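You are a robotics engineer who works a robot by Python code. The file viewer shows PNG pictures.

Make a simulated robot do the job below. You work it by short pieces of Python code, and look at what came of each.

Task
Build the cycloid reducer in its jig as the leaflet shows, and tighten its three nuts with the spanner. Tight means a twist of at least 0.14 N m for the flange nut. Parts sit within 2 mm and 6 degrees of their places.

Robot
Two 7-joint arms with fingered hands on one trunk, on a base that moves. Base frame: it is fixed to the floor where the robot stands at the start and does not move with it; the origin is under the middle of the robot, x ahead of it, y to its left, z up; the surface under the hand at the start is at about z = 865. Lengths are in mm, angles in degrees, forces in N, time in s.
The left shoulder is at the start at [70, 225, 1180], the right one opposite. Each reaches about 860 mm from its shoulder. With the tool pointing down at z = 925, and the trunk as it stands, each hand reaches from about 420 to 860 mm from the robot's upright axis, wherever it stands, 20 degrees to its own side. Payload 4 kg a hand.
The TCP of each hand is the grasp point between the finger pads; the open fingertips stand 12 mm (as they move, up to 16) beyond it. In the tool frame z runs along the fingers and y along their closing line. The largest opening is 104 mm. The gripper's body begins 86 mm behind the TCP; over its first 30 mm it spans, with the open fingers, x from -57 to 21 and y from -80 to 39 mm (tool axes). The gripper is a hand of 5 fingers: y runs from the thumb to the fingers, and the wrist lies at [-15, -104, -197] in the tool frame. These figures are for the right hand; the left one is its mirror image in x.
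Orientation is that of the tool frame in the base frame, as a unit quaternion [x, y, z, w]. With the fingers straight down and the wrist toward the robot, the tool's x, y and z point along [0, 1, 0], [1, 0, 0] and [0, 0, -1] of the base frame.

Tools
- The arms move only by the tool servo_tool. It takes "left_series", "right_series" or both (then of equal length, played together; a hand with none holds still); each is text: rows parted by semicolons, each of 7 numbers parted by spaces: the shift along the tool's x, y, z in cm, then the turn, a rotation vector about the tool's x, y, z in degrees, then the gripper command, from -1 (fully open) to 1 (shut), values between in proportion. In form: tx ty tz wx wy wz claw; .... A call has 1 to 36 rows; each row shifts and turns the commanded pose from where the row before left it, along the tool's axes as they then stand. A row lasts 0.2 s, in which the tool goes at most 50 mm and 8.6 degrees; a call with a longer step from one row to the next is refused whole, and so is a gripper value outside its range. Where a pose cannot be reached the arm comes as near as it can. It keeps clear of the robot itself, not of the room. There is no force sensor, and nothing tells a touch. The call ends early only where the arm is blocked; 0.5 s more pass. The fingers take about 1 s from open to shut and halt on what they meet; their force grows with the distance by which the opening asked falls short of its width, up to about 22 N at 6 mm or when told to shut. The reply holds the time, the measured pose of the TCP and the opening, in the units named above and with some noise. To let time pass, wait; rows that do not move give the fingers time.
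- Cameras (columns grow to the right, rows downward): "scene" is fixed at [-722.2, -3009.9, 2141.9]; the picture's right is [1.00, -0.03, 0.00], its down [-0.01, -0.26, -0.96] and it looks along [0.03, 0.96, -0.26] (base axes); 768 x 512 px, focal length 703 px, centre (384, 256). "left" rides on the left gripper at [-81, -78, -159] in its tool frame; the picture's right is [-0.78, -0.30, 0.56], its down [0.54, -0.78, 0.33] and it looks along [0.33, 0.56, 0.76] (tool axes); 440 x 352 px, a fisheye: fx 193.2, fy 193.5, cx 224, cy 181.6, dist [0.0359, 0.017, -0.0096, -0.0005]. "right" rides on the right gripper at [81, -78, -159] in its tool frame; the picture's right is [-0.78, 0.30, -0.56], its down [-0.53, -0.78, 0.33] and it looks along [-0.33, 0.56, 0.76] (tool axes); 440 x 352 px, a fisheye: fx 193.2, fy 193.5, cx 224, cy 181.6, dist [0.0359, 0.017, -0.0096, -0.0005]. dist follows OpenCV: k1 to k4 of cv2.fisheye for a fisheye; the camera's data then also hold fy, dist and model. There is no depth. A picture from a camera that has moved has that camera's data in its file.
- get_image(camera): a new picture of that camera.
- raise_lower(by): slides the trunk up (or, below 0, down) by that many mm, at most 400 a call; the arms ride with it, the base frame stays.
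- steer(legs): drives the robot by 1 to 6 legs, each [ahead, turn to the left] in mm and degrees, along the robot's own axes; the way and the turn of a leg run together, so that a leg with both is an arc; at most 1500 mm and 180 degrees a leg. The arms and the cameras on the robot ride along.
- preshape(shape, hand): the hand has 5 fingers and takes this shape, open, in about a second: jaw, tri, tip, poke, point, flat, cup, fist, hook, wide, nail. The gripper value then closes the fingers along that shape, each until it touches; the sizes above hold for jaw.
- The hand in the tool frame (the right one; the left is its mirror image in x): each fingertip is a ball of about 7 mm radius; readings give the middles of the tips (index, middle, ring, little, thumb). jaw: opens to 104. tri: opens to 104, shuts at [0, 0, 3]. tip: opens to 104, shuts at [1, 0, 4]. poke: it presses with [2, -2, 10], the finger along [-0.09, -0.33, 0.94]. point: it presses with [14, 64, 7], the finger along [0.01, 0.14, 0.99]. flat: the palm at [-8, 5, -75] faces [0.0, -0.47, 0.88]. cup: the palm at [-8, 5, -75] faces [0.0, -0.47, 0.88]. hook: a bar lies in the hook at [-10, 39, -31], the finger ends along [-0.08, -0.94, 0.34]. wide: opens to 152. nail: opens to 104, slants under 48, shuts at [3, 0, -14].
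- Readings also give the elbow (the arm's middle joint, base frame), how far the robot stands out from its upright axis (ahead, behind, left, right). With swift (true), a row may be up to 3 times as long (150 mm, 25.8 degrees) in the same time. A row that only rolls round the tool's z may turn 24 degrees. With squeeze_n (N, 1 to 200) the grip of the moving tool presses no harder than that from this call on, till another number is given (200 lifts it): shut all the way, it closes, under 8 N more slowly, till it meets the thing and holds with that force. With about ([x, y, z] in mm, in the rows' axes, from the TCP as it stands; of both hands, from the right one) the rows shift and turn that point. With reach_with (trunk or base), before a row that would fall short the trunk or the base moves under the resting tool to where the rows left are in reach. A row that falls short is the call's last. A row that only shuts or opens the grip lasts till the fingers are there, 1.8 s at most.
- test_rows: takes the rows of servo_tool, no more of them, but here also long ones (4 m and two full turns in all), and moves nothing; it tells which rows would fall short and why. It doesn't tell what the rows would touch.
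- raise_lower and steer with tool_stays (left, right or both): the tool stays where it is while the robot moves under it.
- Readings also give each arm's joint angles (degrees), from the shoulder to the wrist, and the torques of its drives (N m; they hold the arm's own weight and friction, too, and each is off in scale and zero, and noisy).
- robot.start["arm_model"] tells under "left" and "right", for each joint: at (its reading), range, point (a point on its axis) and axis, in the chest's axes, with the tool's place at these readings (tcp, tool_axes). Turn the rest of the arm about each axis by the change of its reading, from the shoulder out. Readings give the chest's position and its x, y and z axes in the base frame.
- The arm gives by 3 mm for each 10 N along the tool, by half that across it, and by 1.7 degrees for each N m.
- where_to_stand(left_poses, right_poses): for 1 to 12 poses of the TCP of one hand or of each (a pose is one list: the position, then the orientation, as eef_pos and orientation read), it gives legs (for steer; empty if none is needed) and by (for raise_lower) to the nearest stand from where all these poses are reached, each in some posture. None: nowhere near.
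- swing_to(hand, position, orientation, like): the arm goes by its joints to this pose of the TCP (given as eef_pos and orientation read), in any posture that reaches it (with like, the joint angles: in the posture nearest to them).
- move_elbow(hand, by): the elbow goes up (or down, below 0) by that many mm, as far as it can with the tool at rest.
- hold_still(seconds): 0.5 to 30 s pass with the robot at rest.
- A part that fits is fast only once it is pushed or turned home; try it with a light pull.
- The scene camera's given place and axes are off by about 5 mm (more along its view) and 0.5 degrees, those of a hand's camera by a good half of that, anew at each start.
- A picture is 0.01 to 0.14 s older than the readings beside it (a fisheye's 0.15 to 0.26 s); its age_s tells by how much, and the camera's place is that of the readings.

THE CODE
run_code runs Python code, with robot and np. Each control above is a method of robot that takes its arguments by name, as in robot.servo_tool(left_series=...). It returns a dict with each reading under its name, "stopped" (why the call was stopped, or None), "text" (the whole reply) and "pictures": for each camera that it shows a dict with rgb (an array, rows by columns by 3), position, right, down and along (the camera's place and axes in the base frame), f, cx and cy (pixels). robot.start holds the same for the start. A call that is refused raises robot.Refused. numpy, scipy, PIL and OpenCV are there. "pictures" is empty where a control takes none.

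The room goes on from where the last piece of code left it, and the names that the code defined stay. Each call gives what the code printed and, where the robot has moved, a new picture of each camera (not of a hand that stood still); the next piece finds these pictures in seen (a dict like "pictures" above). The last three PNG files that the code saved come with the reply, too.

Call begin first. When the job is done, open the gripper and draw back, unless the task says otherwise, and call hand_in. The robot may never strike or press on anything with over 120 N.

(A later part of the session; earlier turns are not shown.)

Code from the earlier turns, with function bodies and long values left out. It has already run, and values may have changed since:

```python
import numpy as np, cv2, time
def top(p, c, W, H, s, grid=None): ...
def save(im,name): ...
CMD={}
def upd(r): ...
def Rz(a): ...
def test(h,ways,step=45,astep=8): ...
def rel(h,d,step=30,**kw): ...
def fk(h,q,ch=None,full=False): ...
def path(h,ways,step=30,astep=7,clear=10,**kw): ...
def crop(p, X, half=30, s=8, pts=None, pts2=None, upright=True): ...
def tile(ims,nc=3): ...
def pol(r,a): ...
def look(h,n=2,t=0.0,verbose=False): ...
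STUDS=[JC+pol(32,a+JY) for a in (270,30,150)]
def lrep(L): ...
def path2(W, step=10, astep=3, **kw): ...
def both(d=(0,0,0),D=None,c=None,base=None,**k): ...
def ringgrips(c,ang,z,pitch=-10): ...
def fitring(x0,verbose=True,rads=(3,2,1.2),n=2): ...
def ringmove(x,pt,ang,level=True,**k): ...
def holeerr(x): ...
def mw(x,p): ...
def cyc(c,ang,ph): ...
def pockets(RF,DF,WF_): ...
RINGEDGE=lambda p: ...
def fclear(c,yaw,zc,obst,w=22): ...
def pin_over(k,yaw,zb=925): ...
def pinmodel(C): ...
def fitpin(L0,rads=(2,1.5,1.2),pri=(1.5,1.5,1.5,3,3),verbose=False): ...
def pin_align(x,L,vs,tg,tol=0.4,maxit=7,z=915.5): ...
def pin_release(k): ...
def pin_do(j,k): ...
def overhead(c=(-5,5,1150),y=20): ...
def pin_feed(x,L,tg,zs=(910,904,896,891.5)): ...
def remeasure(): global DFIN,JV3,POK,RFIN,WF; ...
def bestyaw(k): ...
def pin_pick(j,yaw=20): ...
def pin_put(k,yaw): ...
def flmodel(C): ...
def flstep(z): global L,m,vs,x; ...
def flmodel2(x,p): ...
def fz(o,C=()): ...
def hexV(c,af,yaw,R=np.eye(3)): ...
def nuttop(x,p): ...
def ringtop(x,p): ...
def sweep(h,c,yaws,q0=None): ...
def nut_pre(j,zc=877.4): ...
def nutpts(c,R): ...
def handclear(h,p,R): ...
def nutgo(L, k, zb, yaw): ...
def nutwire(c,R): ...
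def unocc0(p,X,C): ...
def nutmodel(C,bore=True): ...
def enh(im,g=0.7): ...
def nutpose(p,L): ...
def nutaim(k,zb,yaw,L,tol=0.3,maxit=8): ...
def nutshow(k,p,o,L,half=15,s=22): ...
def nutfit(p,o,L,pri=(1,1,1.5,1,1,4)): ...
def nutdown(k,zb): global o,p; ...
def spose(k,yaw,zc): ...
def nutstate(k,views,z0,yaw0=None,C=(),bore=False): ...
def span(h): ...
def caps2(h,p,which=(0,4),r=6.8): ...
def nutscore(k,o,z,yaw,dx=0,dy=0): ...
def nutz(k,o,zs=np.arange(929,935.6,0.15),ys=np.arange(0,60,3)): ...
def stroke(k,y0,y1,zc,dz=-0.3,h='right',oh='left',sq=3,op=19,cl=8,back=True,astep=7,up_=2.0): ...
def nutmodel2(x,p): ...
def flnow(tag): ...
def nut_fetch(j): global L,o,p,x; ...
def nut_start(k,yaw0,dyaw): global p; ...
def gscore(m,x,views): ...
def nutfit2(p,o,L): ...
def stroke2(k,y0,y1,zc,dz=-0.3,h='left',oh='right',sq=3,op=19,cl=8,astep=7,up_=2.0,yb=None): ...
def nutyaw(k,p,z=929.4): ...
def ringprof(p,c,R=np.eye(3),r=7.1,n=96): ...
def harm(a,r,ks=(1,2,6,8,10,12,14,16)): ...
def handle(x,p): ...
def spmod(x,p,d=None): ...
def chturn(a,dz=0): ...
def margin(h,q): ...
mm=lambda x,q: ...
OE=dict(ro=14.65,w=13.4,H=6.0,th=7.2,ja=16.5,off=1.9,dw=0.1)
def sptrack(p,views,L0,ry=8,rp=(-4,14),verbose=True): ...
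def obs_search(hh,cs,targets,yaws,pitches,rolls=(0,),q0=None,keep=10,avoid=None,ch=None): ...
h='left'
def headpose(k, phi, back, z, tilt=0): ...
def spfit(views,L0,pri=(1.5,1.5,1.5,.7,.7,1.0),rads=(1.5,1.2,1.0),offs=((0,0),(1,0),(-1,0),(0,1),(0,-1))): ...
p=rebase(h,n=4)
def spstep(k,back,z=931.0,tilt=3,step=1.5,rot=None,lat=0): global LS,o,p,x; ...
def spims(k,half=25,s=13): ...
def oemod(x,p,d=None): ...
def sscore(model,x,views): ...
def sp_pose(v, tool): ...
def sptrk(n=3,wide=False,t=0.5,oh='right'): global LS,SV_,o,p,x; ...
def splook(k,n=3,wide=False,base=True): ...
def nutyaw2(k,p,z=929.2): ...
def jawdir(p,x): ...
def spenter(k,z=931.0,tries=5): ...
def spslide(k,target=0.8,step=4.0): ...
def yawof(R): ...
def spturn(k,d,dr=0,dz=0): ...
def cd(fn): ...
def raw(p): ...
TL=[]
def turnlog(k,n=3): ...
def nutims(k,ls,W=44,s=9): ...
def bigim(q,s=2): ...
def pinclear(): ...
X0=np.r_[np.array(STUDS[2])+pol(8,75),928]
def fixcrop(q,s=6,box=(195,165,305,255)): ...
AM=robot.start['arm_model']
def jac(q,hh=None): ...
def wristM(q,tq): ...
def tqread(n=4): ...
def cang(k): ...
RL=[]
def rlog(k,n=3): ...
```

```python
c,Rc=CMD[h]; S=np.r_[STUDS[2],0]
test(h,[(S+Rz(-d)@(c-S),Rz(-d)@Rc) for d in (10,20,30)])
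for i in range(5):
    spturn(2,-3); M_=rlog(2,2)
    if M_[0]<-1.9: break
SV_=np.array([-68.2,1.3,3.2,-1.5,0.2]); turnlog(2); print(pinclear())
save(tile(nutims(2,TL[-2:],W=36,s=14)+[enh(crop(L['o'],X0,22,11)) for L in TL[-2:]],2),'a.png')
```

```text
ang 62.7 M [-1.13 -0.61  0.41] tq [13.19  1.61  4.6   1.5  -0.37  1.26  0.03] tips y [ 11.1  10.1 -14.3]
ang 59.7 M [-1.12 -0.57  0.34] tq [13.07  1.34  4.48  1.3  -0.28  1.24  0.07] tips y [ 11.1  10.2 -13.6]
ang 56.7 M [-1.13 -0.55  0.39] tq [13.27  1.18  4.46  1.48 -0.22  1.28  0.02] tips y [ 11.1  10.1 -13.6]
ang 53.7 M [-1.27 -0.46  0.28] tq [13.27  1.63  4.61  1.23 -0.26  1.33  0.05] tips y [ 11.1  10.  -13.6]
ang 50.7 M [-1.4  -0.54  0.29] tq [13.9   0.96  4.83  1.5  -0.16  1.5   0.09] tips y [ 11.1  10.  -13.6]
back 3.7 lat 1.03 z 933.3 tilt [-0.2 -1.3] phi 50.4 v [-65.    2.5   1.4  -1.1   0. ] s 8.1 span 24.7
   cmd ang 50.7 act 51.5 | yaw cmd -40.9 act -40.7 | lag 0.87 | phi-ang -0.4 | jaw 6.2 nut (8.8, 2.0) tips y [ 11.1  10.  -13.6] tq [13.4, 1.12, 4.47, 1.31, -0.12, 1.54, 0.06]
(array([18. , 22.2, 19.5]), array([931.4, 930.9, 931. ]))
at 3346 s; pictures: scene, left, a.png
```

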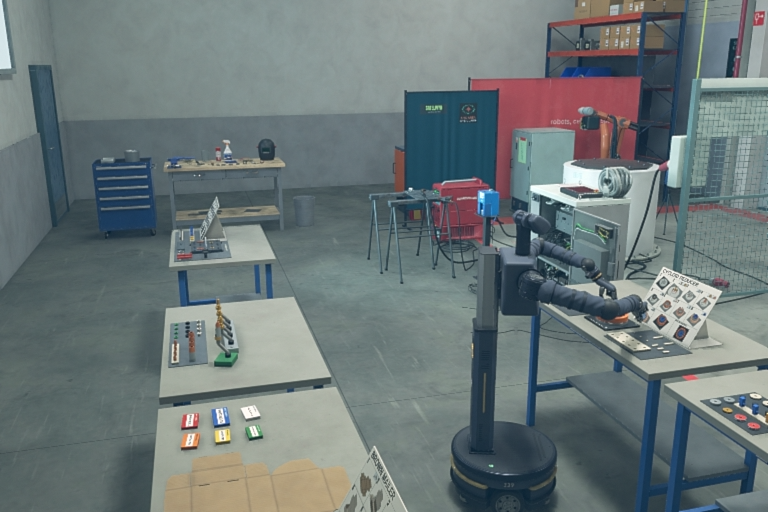

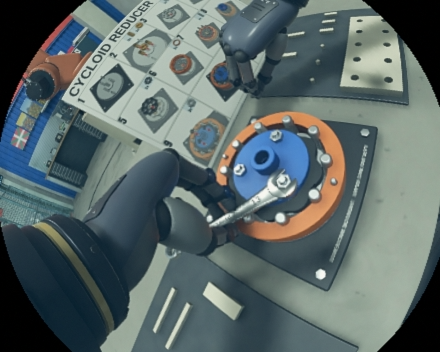

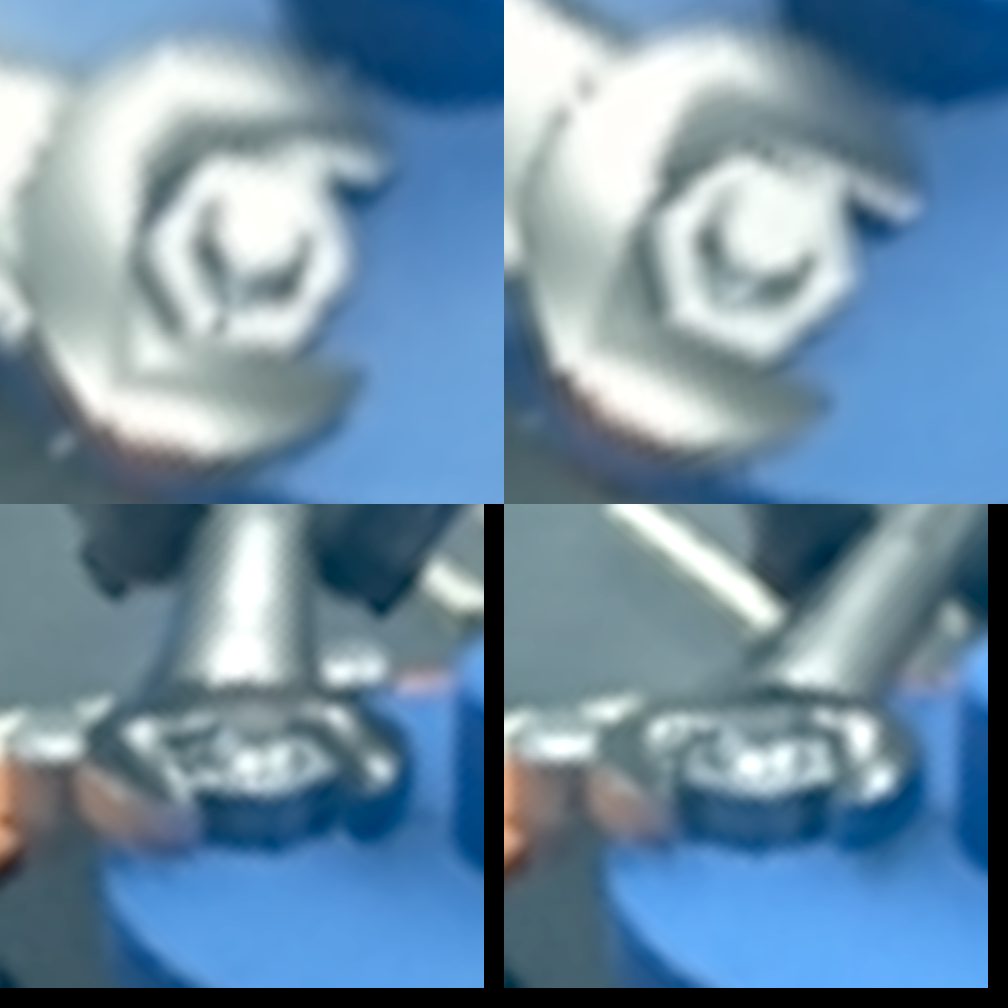

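```python
spturn(2,11); rlog(2,2)
for i in range(8):
    spturn(2,-2); M_=rlog(2,2)
    if M_[0]<-2.2: break
SV_=np.array([-68.2,1.3,3.2,-1.5,0.2]); turnlog(2); print(pinclear())
save(tile(nutims(2,TL[-2:],W=36,s=14)+[enh(crop(L['o'],X0,22,11)) for L in TL[-2:]],2),'a.png')
```

```text
ang 61.7 M [-0.56 -0.57  0.38] tq [12.82  1.46  4.04  2.22  0.    0.88  0.04] tips y [ 11.1  10.6 -13.3]
ang 59.7 M [-0.93 -0.66  0.39] tq [12.84  1.97  4.23  1.93 -0.12  1.18  0.08] tips y [ 11.5  10.6 -14.2]
ang 57.7 M [-0.96 -0.6   0.33] tq [12.8   1.62  4.22  1.94 -0.12  1.15  0.1 ] tips y [ 11.5  10.6 -14.2]
ang 55.7 M [-0.95 -0.67  0.43] tq [13.08  1.38  4.4   2.17 -0.02  1.23  0.06] tips y [ 10.5  10.6 -14.4]
ang 53.7 M [-1.15 -0.39  0.23] tq [13.35  2.28  4.6   1.03 -0.26  1.17  0.05] tips y [ 10.5  10.6 -14.4]
ang 51.7 M [-1.31 -0.32  0.21] tq [13.68  2.34  4.78  1.02 -0.33  1.28  0.02] tips y [ 11.1  11.7 -13.9]
ang 49.7 M [-1.22 -0.2   0.19] tq [14.08  2.46  4.65  0.76 -0.33  1.18 -0.03] tips y [ 11.9  11.7 -14. ]
ang 47.7 M [-1.38 -0.23  0.18] tq [13.92  2.16  4.94  1.06 -0.3   1.35 -0.  ] tips y [ 11.3  11.7 -14. ]
ang 45.7 M [-1.26 -0.17  0.14] tq [13.69  2.63  4.6   1.09 -0.24  1.23 -0.01] tips y [ 11.7  11.7 -14. ]
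back 4.3 lat 1.36 z 933.3 tilt [-0.4 -1.3] phi 45.7 v [-64.6   2.3   1.1  -1.2   0.8] s 7.5 span 26.1
   cmd ang 45.7 act 45.9 | yaw cmd -45.9 act -46.0 | lag 0.20 | phi-ang -0.1 | jaw 1.4 nut (1.8, 2.1) tips y [ 12.1  11.7 -14. ] tq [14.19, 2.21, 4.67, 0.75, -0.31, 1.19, -0.08]
(array([12.6, 14.8, 19.8]), array([932. , 931.6, 931. ]))
at 3364 s; pictures: scene, left, a.png
```

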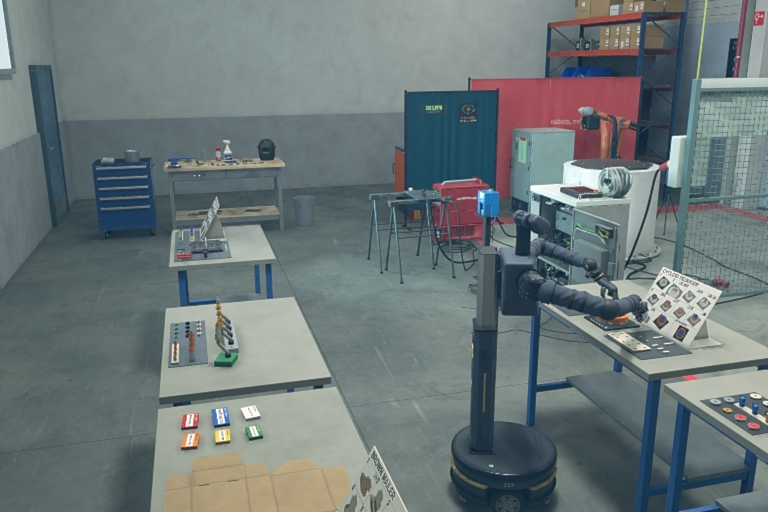

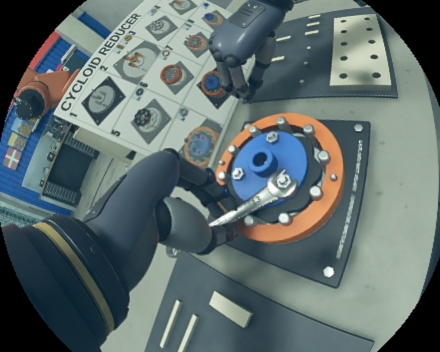

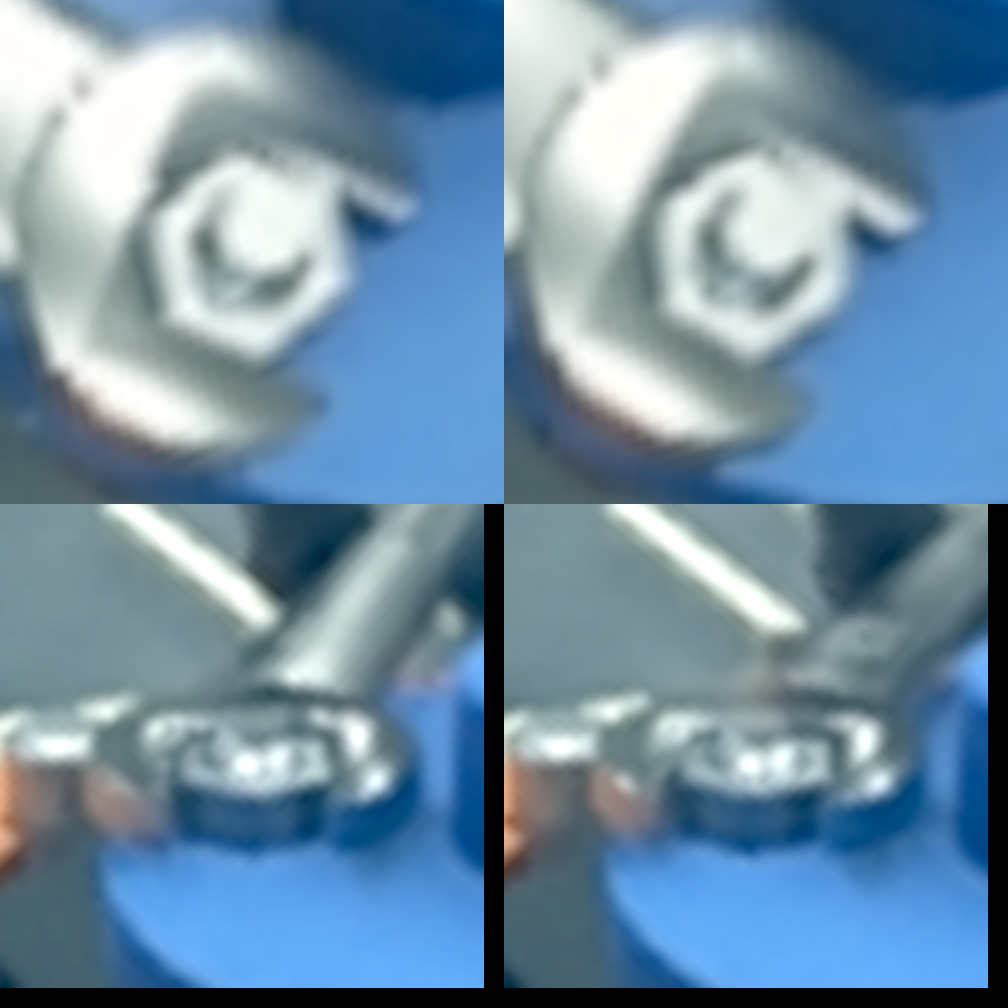

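```python
SV0=np.array([-68.2,1.3,3.2,-1.0,0.0])
def spout(k,ease=5,dist=20):
    spturn(k,ease); jd=cang(k)-1.5+180+OE['ja']
    rel(h,[*pol(-dist,jd),0.8],step=2.5); rel(h,[0,0,12],step=4)
spout(2)
SV_=SV0.copy(); b,l=splook(2,wide=True)
print('nut',nutyaw2(2,p))
save(tile(spims(2),2),'a.png')
```

```text
back 22.3 lat 0.60 z 939.4 tilt [ 4.  -4.5] phi 49.1 v [-65.8   1.3   7.4  -0.8  -0.3] s 8.2 span 25.2
nut (4.9, 2.0)
at 3369 s; pictures: scene, left, a.png
```

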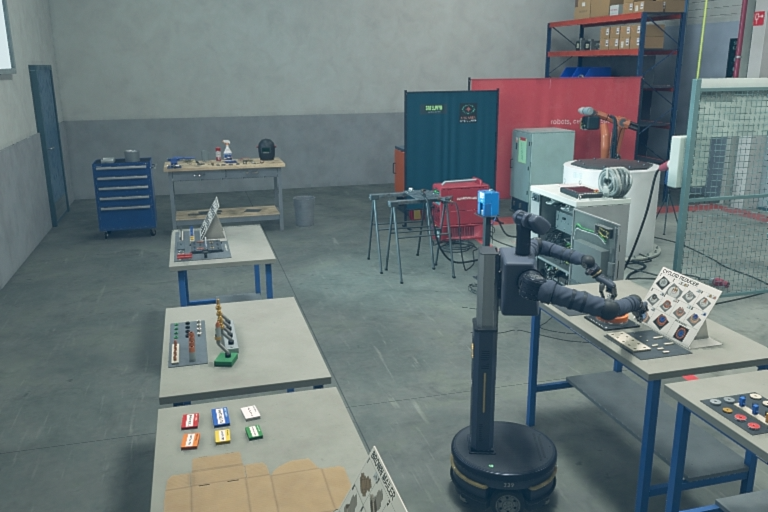

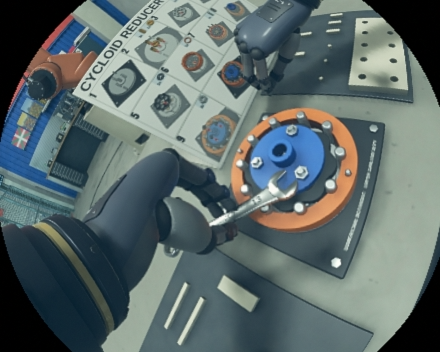

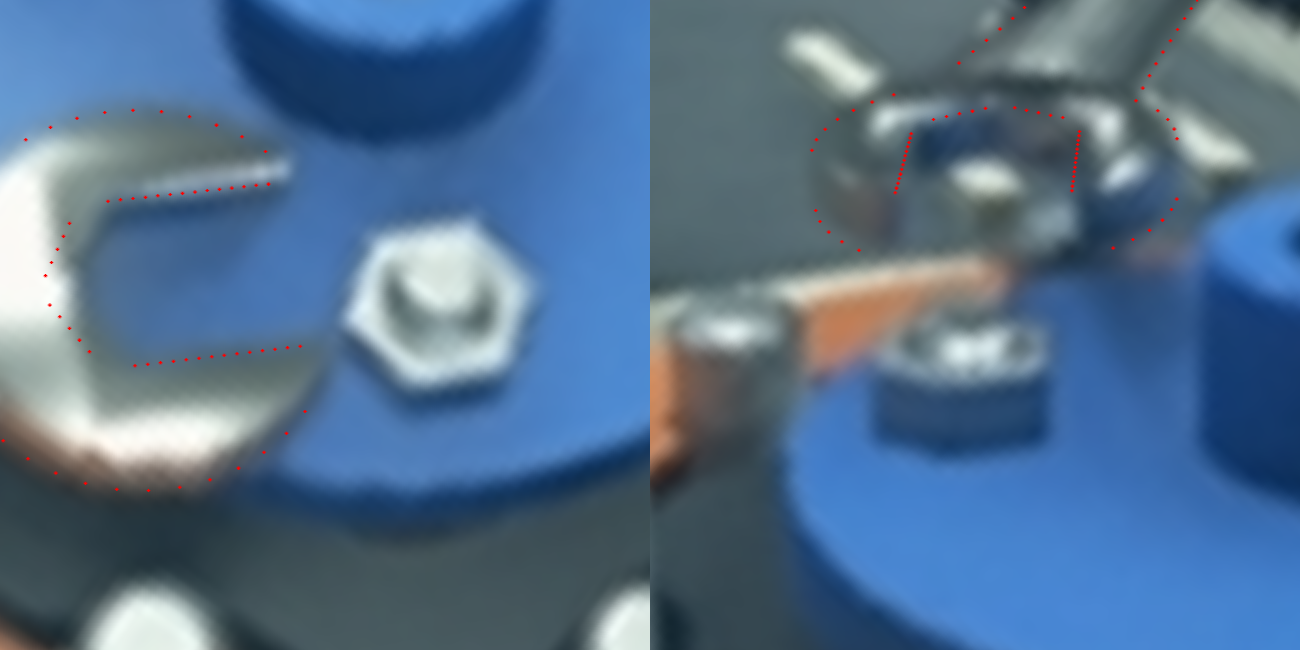

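```python
rel(h,[0,0,4],step=4)
c,Rc=CMD[h]; S=np.r_[STUDS[2],0]
path(h,[(S+Rz(d)@(c-S),Rz(d)@Rc) for d in np.arange(5,60.1,5)],step=10,astep=5)
SV_=SV0+[1,0,2,0,0]; b,l=splook(2,wide=True)
print('nut',nutyaw2(2,p), pinclear())
save(tile(spims(2),2),'a.png')
```

```text
back 20.3 lat 0.88 z 945.5 tilt [5.  2.8] phi 109.4 v [-67.9   1.5   7.2   1.   -0.3] s 13.9 span 25.2
nut (1.1, 2.0) (array([46.2, 63.3, 60. ]), array([950.3, 949.8, 948.2]))
at 3373 s; pictures: scene, left, a.png
```

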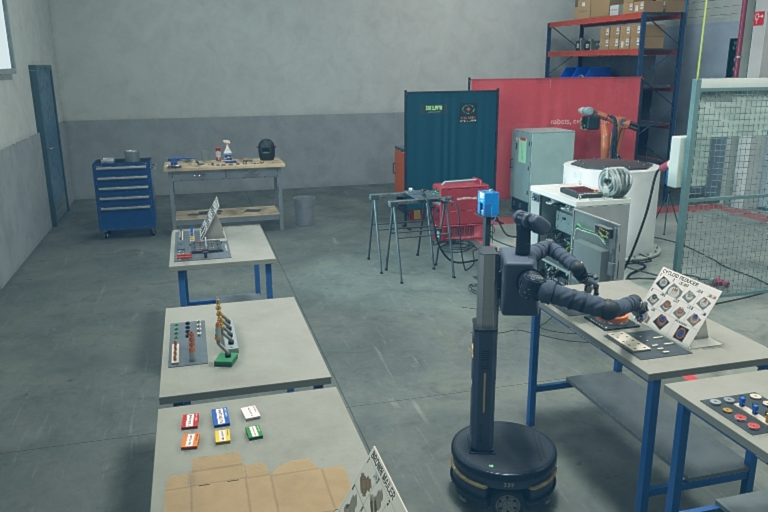

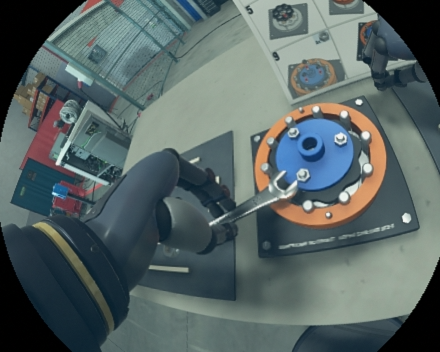

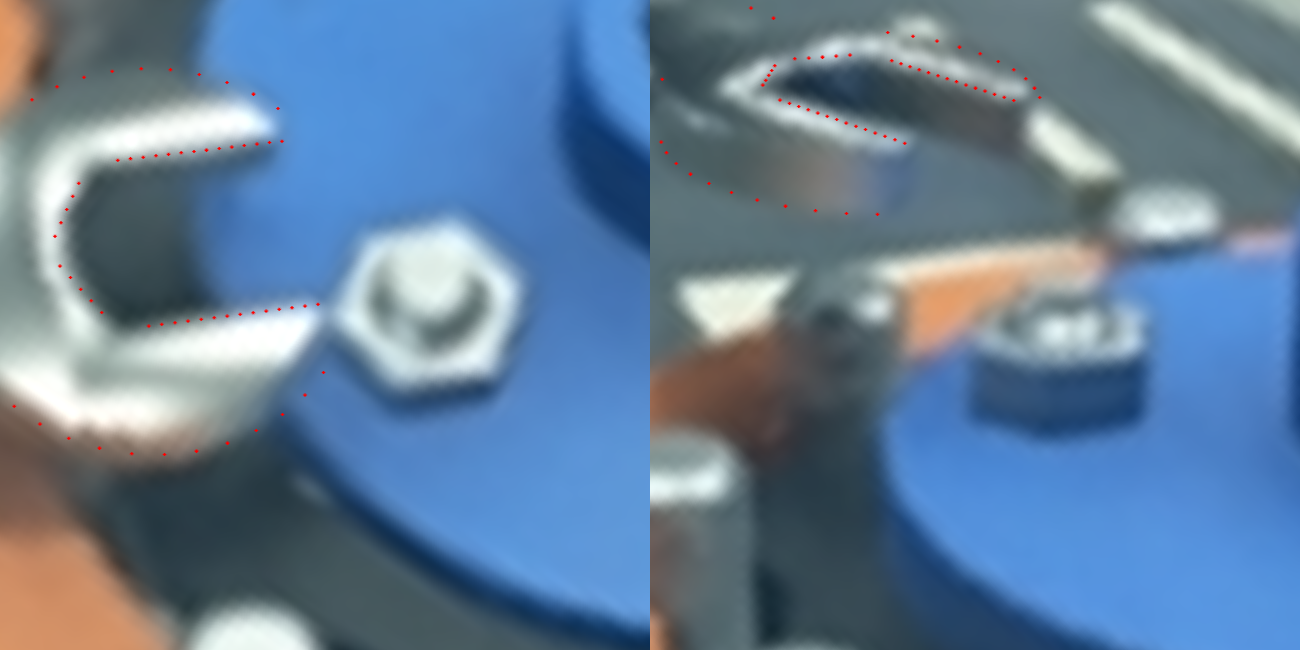

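```python
PHI=108.0
spstep(2,20,z=934,rot=True,step=3)
ok_=spenter(2); print(ok_)
if ok_: print(spslide(2))
print(pinclear())
save(tile(spims(2),2),'a.png')
```

```text
back 20.5 lat 1.51 z 933.4 tilt [4.9 3.4] phi 107.8 v [-68.1   1.7   7.2   1.8  -0.4] s 13.4 span 25.2
back 20.5 lat 1.56 z 933.5 tilt [4.7 3.5] phi 107.9 v [-68.    1.7   7.1   1.9  -0.4] s 13.1 span 25.2
back 16.6 lat -1.50 z 931.0 tilt [5.1 2.7] phi 107.7 v [-67.8   1.5   7.3   1.   -0.4] s 13.6 span 25.2
back 16.4 lat 0.43 z 931.5 tilt [5.2 3.1] phi 107.9 v [-67.8   1.7   7.5   1.3  -0.4] s 13.4 span 25.2
back 16.3 lat -0.67 z 930.7 tilt [5.2 2.7] phi 107.8 v [-67.9   1.6   7.3   1.   -0.4] s 13.1 span 25.2
back 15.7 lat -1.26 z 930.8 tilt [4.8 2.6] phi 107.6 v [-68.    1.5   6.9   1.   -0.4] s 13.3 span 25.2
back 13.1 lat -0.78 z 930.8 tilt [5. 3.] phi 107.6 v [-68.    1.5   7.2   1.3  -0.4] s 13.0 span 25.2
True
back 13.2 lat -0.68 z 930.8 tilt [5.1 3.1] phi 107.6 v [-67.9   1.5   7.3   1.4  -0.4] s 13.1 span 25.2
back 8.8 lat -0.58 z 930.6 tilt [5.6 3.8] phi 108.1 v [-67.8   1.9   8.2   1.9  -0.5] s 11.9 span 25.2
back 5.2 lat 0.02 z 930.5 tilt [5.7 3. ] phi 107.6 v [-67.8   1.5   7.9   1.2  -0.5] s 11.8 span 25.2
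back 1.4 lat 0.19 z 930.3 tilt [5.6 2.3] phi 107.4 v [-67.6   1.2   7.6   0.5  -0.4] s 11.4 span 25.2
True
(array([28.5, 45.1, 40.6]), array([935.5, 935. , 933.4]))
at 3386 s; pictures: scene, left, a.png
```

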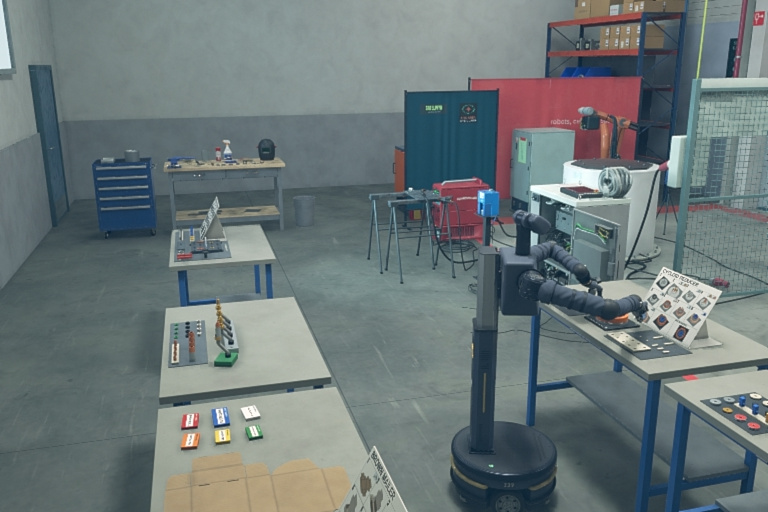

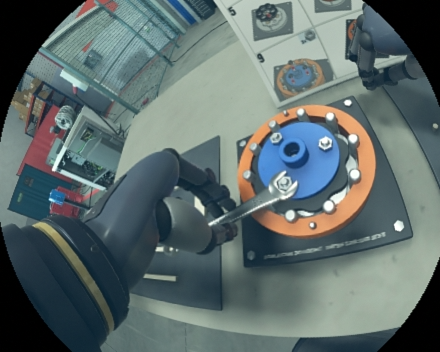

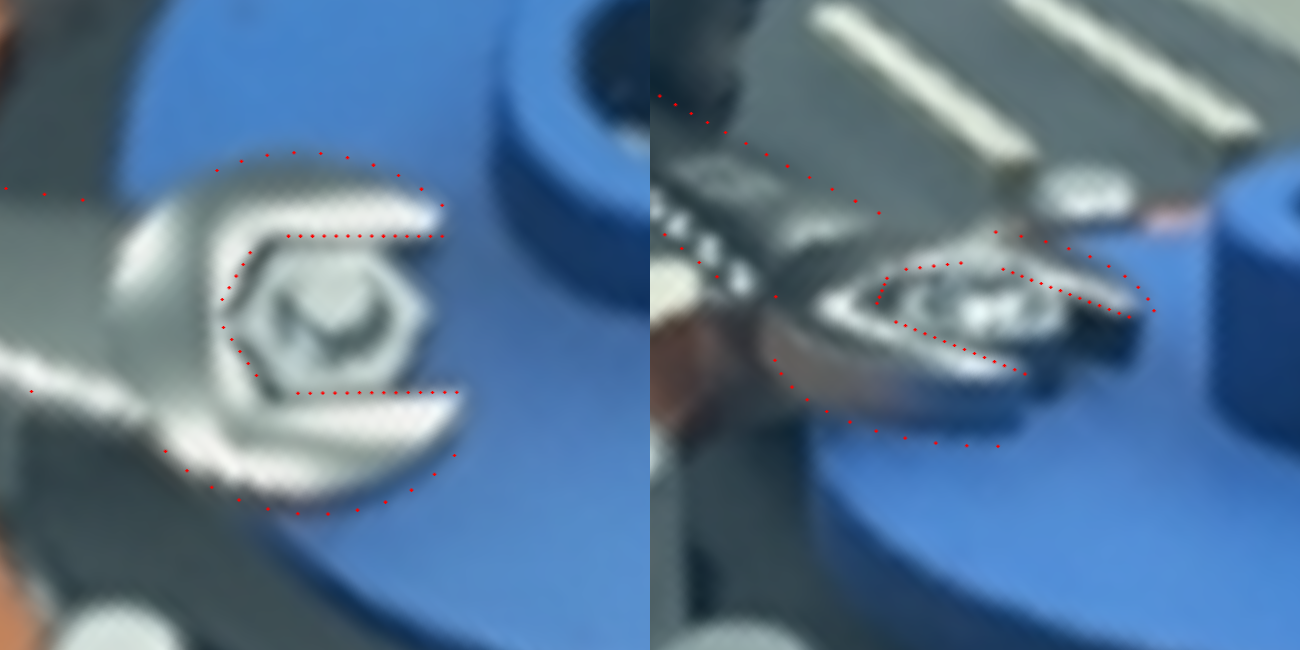

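```python
spturn(2,3,dz=-2.5); rlog(2,2)
for i in range(10):
    spturn(2,-2 if i<6 else -3); M_=rlog(2,2)
    if M_[0]<-1.9: break
SV_=SV0+[0,0,2,0,0]; turnlog(2); print(pinclear())
save(tile(nutims(2,TL[-1:],W=36,s=14)+[enh(crop(L['o'],X0,22,11)) for L in TL[-1:]],2),'a.png')
```

```text
ang 112.0 M [-0.73  0.41 -0.17] tq [13.64  3.38  2.99  1.06 -0.46 -0.69 -0.11] tips y [ 12.1  11.7 -13.1]
ang 110.0 M [-0.69  0.17 -0.09] tq [13.62  2.12  3.24  1.5  -0.55 -0.43 -0.02] tips y [ 10.6  11.7 -13.1]
ang 108.0 M [-0.69  0.18 -0.09] tq [13.5   2.65  3.41  1.22 -0.57 -0.42 -0.04] tips y [ 10.6  11.7 -13.1]
ang 106.0 M [-0.81 -0.02 -0.01] tq [13.84  2.63  3.64  1.   -0.77 -0.23  0.02] tips y [ 10.6  11.7 -13.9]
ang 104.0 M [-1.03  0.32 -0.21] tq [13.83  2.9   3.2   0.55 -0.89 -0.64 -0.03] tips y [ 11.3  11.7 -14.3]
ang 102.0 M [-0.88  0.31 -0.2 ] tq [13.36  2.82  3.76  0.72 -0.78 -0.56 -0.02] tips y [ 11.3  11.7 -14.3]
ang 100.0 M [-0.93  0.09 -0.08] tq [13.54  3.04  3.55  0.43 -0.9  -0.3   0.01] tips y [ 11.2  11.7 -14.2]
ang 97.0 M [-1.02  0.04 -0.03] tq [13.54  3.11  3.82  0.54 -1.   -0.18 -0.  ] tips y [ 11.2  11.7 -14.4]
ang 94.0 M [-1.    0.33 -0.17] tq [13.24  3.88  3.76  0.48 -0.98 -0.44 -0.06] tips y [ 11.2  11.7 -14.4]
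ang 91.0 M [-1.    0.15 -0.08] tq [13.43  3.46  4.08  0.44 -1.   -0.17 -0.02] tips y [ 11.2  11.7 -13.5]
ang 88.0 M [-1.    0.02  0.01] tq [13.22  3.2   4.1   0.58 -0.98  0.04 -0.02] tips y [ 11.2  11.7 -13.5]
back 1.7 lat -0.54 z 930.7 tilt [ 3.8 -1.3] phi 87.5 v [-67.6   1.6   4.9  -1.1   0.4] s 9.3 span 24.7
   cmd ang 88.0 act 89.1 | yaw cmd -3.4 act -3.2 | lag 1.33 | phi-ang -0.5 | jaw 43.0 nut (49.1, 2.2) tips y [ 11.2  11.7 -13.5] tq [13.25, 2.84, 4.2, 0.61, -0.99, 0.09, -0.02]
(array([22.3, 36.2, 37.5]), array([933. , 932.8, 932.1]))
at 3407 s; pictures: scene, left, a.png
```

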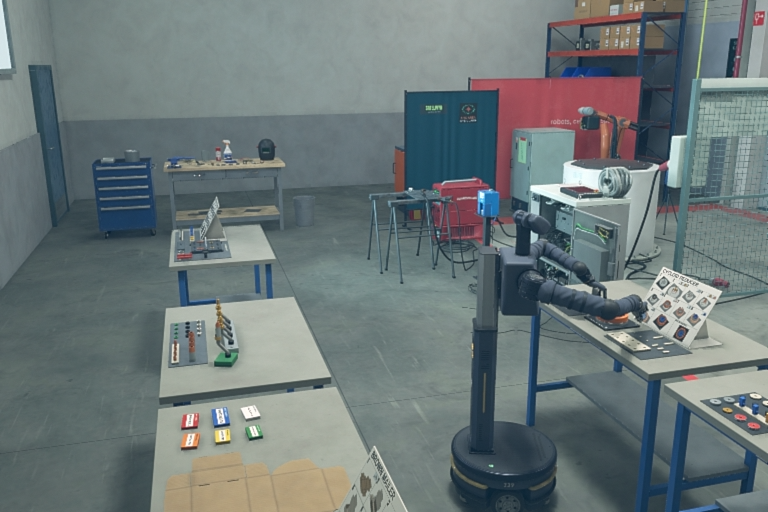

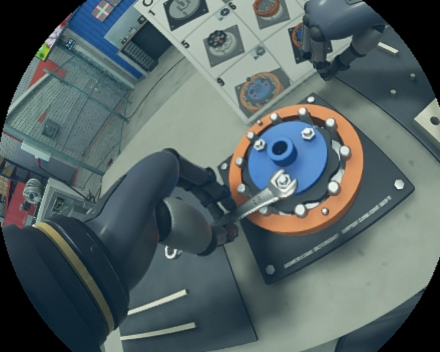

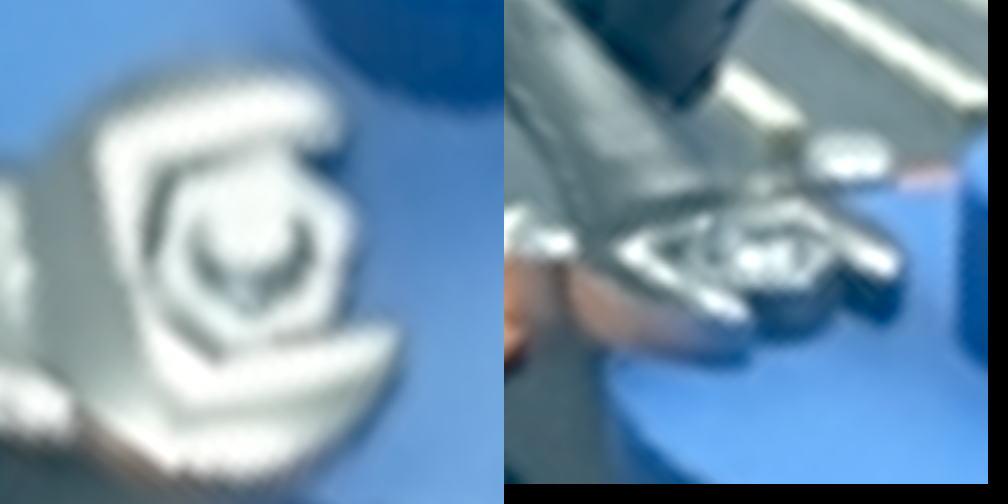

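```python
for i in range(7):
    spturn(2,-3,dz=0.1); M_=rlog(2,2)
    if M_[0]<-2.0: break
SV_=SV0+[0,0,2,0,0]; turnlog(2); print(pinclear())
if M_[0]>-2.0:
    for i in range(7):
        spturn(2,-3); M_=rlog(2,2)
        if M_[0]<-2.2: break
    SV_=SV0+[0,0,2,0,0]; turnlog(2); print(pinclear())
save(tile(nutims(2,TL[-2:],W=36,s=14)+[enh(crop(L['o'],X0,22,11)) for L in TL[-2:]],2),'a.png')
```

```text
ang 85.0 M [-1.03 -0.21  0.12] tq [13.37  2.66  4.3   0.39 -0.96  0.35  0.03] tips y [ 11.2  11.7 -14.4]
ang 82.0 M [-1.06 -0.19  0.1 ] tq [13.17  2.78  4.38  0.47 -0.95  0.4   0.03] tips y [ 11.2  11.1 -13.9]
ang 79.0 M [-1.07 -0.23  0.18] tq [13.24  2.55  4.28  0.54 -0.92  0.54 -0.  ] tips y [ 11.2   9.6 -13.9]
ang 76.0 M [-1.2  -0.15  0.1 ] tq [13.64  2.83  4.44  0.32 -1.    0.54  0.  ] tips y [ 11.2   9.8 -13.9]
ang 73.0 M [-1.24 -0.45  0.28] tq [13.48  2.24  4.44  0.92 -0.84  0.95  0.05] tips y [ 11.2   9.8 -14.3]
ang 70.0 M [-1.35 -0.54  0.3 ] tq [13.44  1.88  4.64  0.84 -0.8   1.13  0.09] tips y [ 11.2   9.8 -13.6]
ang 67.0 M [-1.53 -0.45  0.28] tq [13.94  2.11  5.06  0.7  -0.9   1.21  0.05] tips y [ 11.2   9.8 -16.2]
back 1.9 lat 2.68 z 929.5 tilt [ 5.1 -2.7] phi 67.8 v [-66.4   3.8   7.   -0.5  -0.4] s 6.8 span 27.4
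   cmd ang 67.0 act 67.6 | yaw cmd -24.4 act -24.2 | lag 0.70 | phi-ang 0.8 | jaw 25.8 nut (26.3, 2.0) tips y [ 11.2  10.5 -16.2] tq [13.99, 2.09, 4.76, 0.43, -0.89, 1.15, 0.04]
(array([ 8.9, 26.3, 30.5]), array([934. , 934.3, 933.1]))
ang 64.0 M [-1.43 -0.33  0.21] tq [13.5   1.52  4.8   0.38 -0.78  1.12  0.02] tips y [ 11.2  10.5 -16.2]
ang 61.0 M [-1.45 -0.42  0.29] tq [13.81  1.25  4.96  0.47 -0.65  1.3   0.02] tips y [ 11.2  10.5 -15.2]
ang 58.0 M [-1.56 -0.25  0.17] tq [14.1   1.64  4.88  0.04 -0.74  1.27  0.02] tips y [ 11.2  10.5 -15.2]
ang 55.0 M [-1.6  -0.35  0.29] tq [13.92  1.21  5.09  0.44 -0.57  1.49 -0.02] tips y [ 11.2  10.5 -15.2]
ang 52.0 M [-1.7  -0.36  0.21] tq [14.1   1.37  5.09  0.64 -0.48  1.6   0.05] tips y [  9.7  10.5 -14.9]
ang 49.0 M [-1.88 -0.32  0.22] tq [14.11  0.74  5.28  0.42 -0.46  1.81  0.02] tips y [  9.7  10.5 -15.2]
ang 46.0 M [-1.93 -0.25  0.23] tq [14.5   1.29  5.19  0.23 -0.42  1.88 -0.04] tips y [  9.7  10.5 -15.4]
back 3.6 lat 1.83 z 932.9 tilt [ 1.2 -2. ] phi 46.1 v [-65.3   3.2   2.6  -0.6  -0.2] s 7.2 span 25.1
   cmd ang 46.0 act 46.8 | yaw cmd -45.4 act -45.3 | lag 0.91 | phi-ang 0.1 | jaw 3.2 nut (6.1, 2.2) tips y [  9.7  10.5 -15.4] tq [14.45, 1.37, 4.9, 0.55, -0.43, 1.84, -0.02]
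(array([15.7, 16.7, 19.3]), array([932.9, 933.5, 931.5]))
at 3435 s; pictures: scene, left, a.png
```

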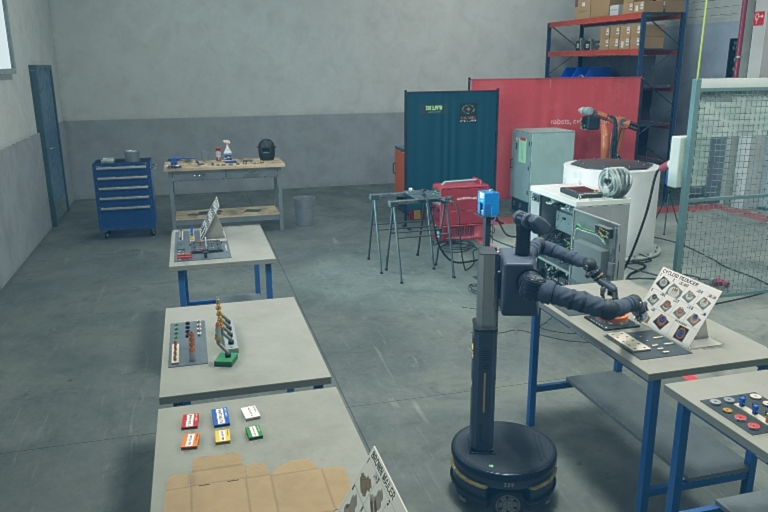

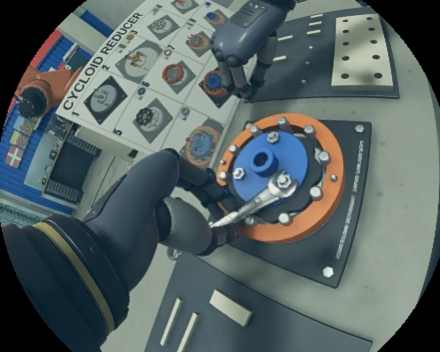

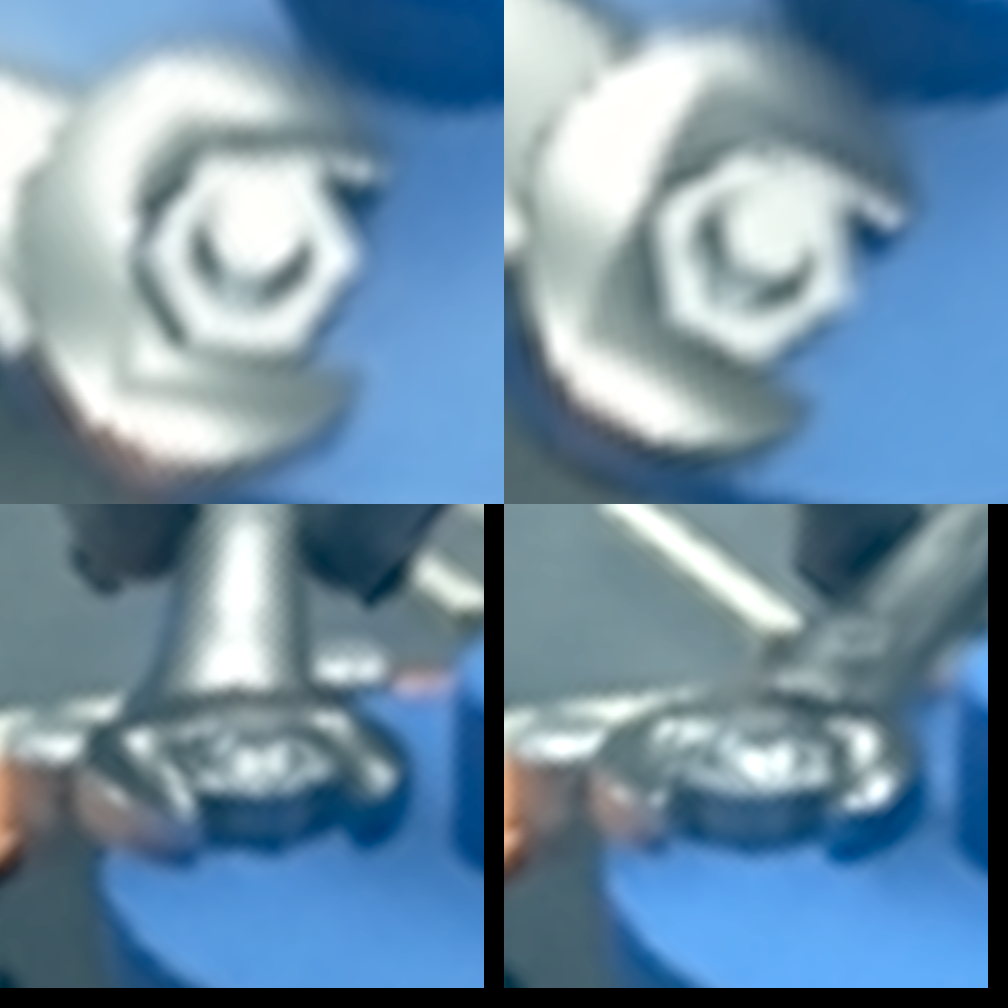

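```python
def forcefit(A,B,hh=None):
    # A unloaded, B loaded (lists of RL entries); force along tool y from joints 1,3,5,6 and from all
    qa=np.mean([a_[1] for a_ in A],0); qb=np.mean([b_[1] for b_ in B],0)
    dt=np.mean([b_[2] for b_ in B],0)-np.mean([a_[2] for a_ in A],0); Jv,Jw=jac(qb); sg=np.array([.4,.6,.25,.5,.1,.15,.05])
    Fy=(Jv[:,1]/sg)@(dt/sg)/np.sum((Jv[:,1]/sg)**2)
    dM=np.mean([b_[4] for b_ in B],0)-np.mean([a_[4] for a_ in A],0)
    print('dtau',np.round(dt,2),'J',np.round(Jv[:,1],3),'Fy %.1f, wrist only %.1f -> twist %.2f / %.2f'%(Fy,-dM[0]/0.197,Fy*.069,-dM[0]/0.197*.069))
spturn(2,12); rlog(2,2); n0=len(RL)
for i in range(6):
    spturn(2,-2); M_=rlog(2,2)
forcefit(RL[n0:n0+2],RL[-1:])
SV_=SV0+[0,0,2,0,0]; turnlog(2); print(pinclear())
save(tile(nutims(2,TL[-2:],W=36,s=14)+[enh(crop(L['o'],X0,22,11)) for L in TL[-2:]],2),'a.png')
```

```text
ang 58.0 M [-0.68 -0.2   0.23] tq [13.02  2.22  4.17  1.11 -0.28  0.68 -0.06] tips y [ 5.2  3.4 -3.9]
ang 56.0 M [-0.71 -0.15  0.16] tq [12.72  2.62  4.21  1.14 -0.29  0.66 -0.04] tips y [ 5.2  3.4 -3.9]
ang 54.0 M [-0.73 -0.2   0.23] tq [12.8   2.58  4.21  1.05 -0.22  0.75 -0.06] tips y [ 5.2  3.4 -3.9]
ang 52.0 M [-0.76 -0.2   0.2 ] tq [12.9   2.5   4.06  1.05 -0.2   0.78 -0.04] tips y [ 5.2  3.4 -3.9]
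ang 50.0 M [-0.78 -0.18  0.18] tq [13.14  2.45  4.17  1.18 -0.19  0.78 -0.04] tips y [ 5.2  3.4 -3.9]
ang 48.0 M [-0.81 -0.16  0.14] tq [13.34  2.17  4.11  1.02 -0.18  0.8  -0.02] tips y [ 5.2  3.4 -3.9]
ang 46.0 M [-0.8 -0.2  0.2] tq [13.35  2.58  4.27  1.17 -0.1   0.84 -0.04] tips y [ 5.2  3.4 -3.9]
dtau [ 0.59 -0.02  0.06  0.07  0.16  0.14  0.01] J [ 0.243 -0.241  0.265 -0.084 -0.058  0.173  0.012] Fy 0.4, wrist only 0.4 -> twist 0.03 / 0.03
back 4.3 lat 2.76 z 932.0 tilt [ 2.  -2.5] phi 46.0 v [-64.2   2.4   4.3  -0.4   0.2] s 4.4 span 9.1
   cmd ang 46.0 act 45.6 | yaw cmd -45.4 act -45.3 | lag -0.47 | phi-ang -0.0 | jaw 53.1 nut (5.5, 2.1) tips y [ 5.2  3.4 -3.9] tq [13.37, 2.67, 4.39, 0.77, -0.15, 0.83, -0.03]
(array([18.5, 21.3, 20.2]), array([931.9, 933.4, 934.2]))
at 3450 s; pictures: scene, left, a.png
```

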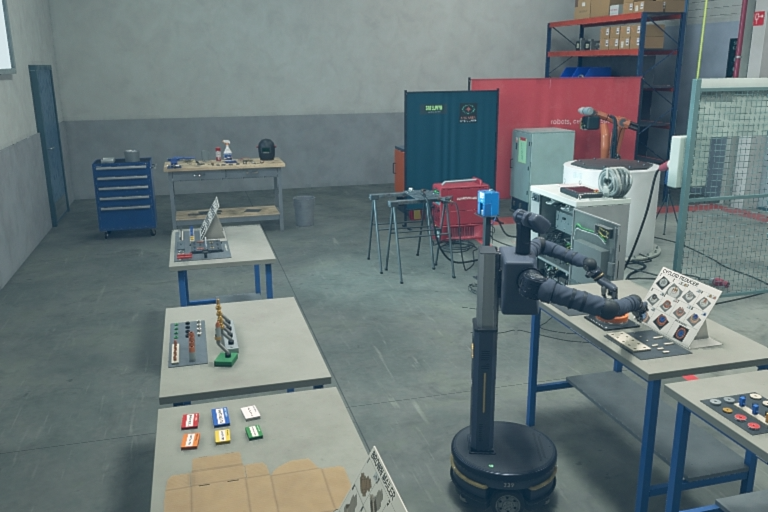

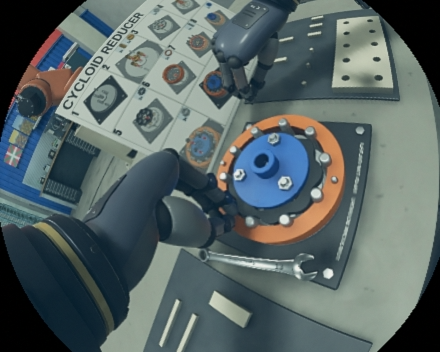

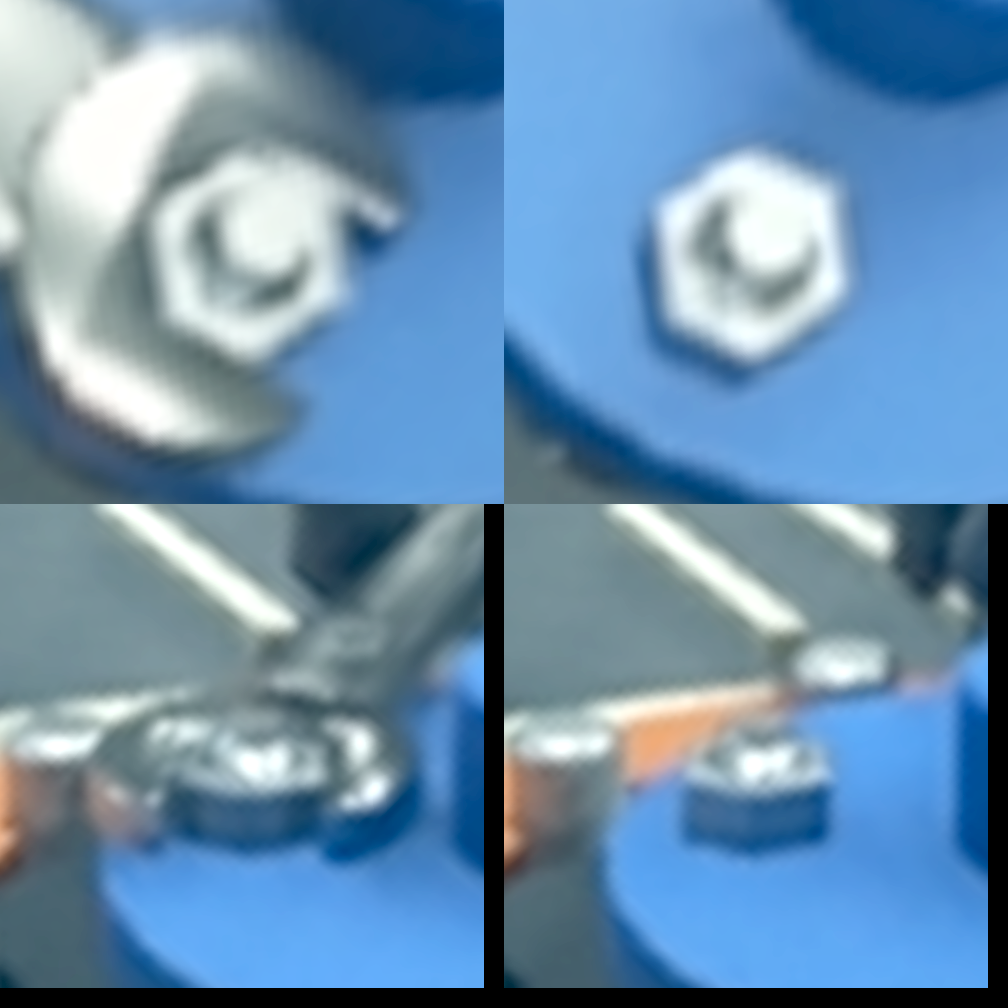

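```python
LAP2=list(RL)
rel(h,[0,0,50],step=10)
p=look(h,n=3,t=0.5); o=look('right',n=3)
save(bigim(p,3),'a.png')
save(enh(top(p,np.array([0,100,868.]),260,200,4,grid=20)),'b.png')
print(p['locinfo'])
```

```text
pts 58 edges 330 med 0.11 in 0.96 d [ 0.44 -0.87  0.78 -0.   -0.03 -0.04] sd [0.15 0.17 0.16]
at 3452 s; pictures: scene, left, a.png, b.png
```

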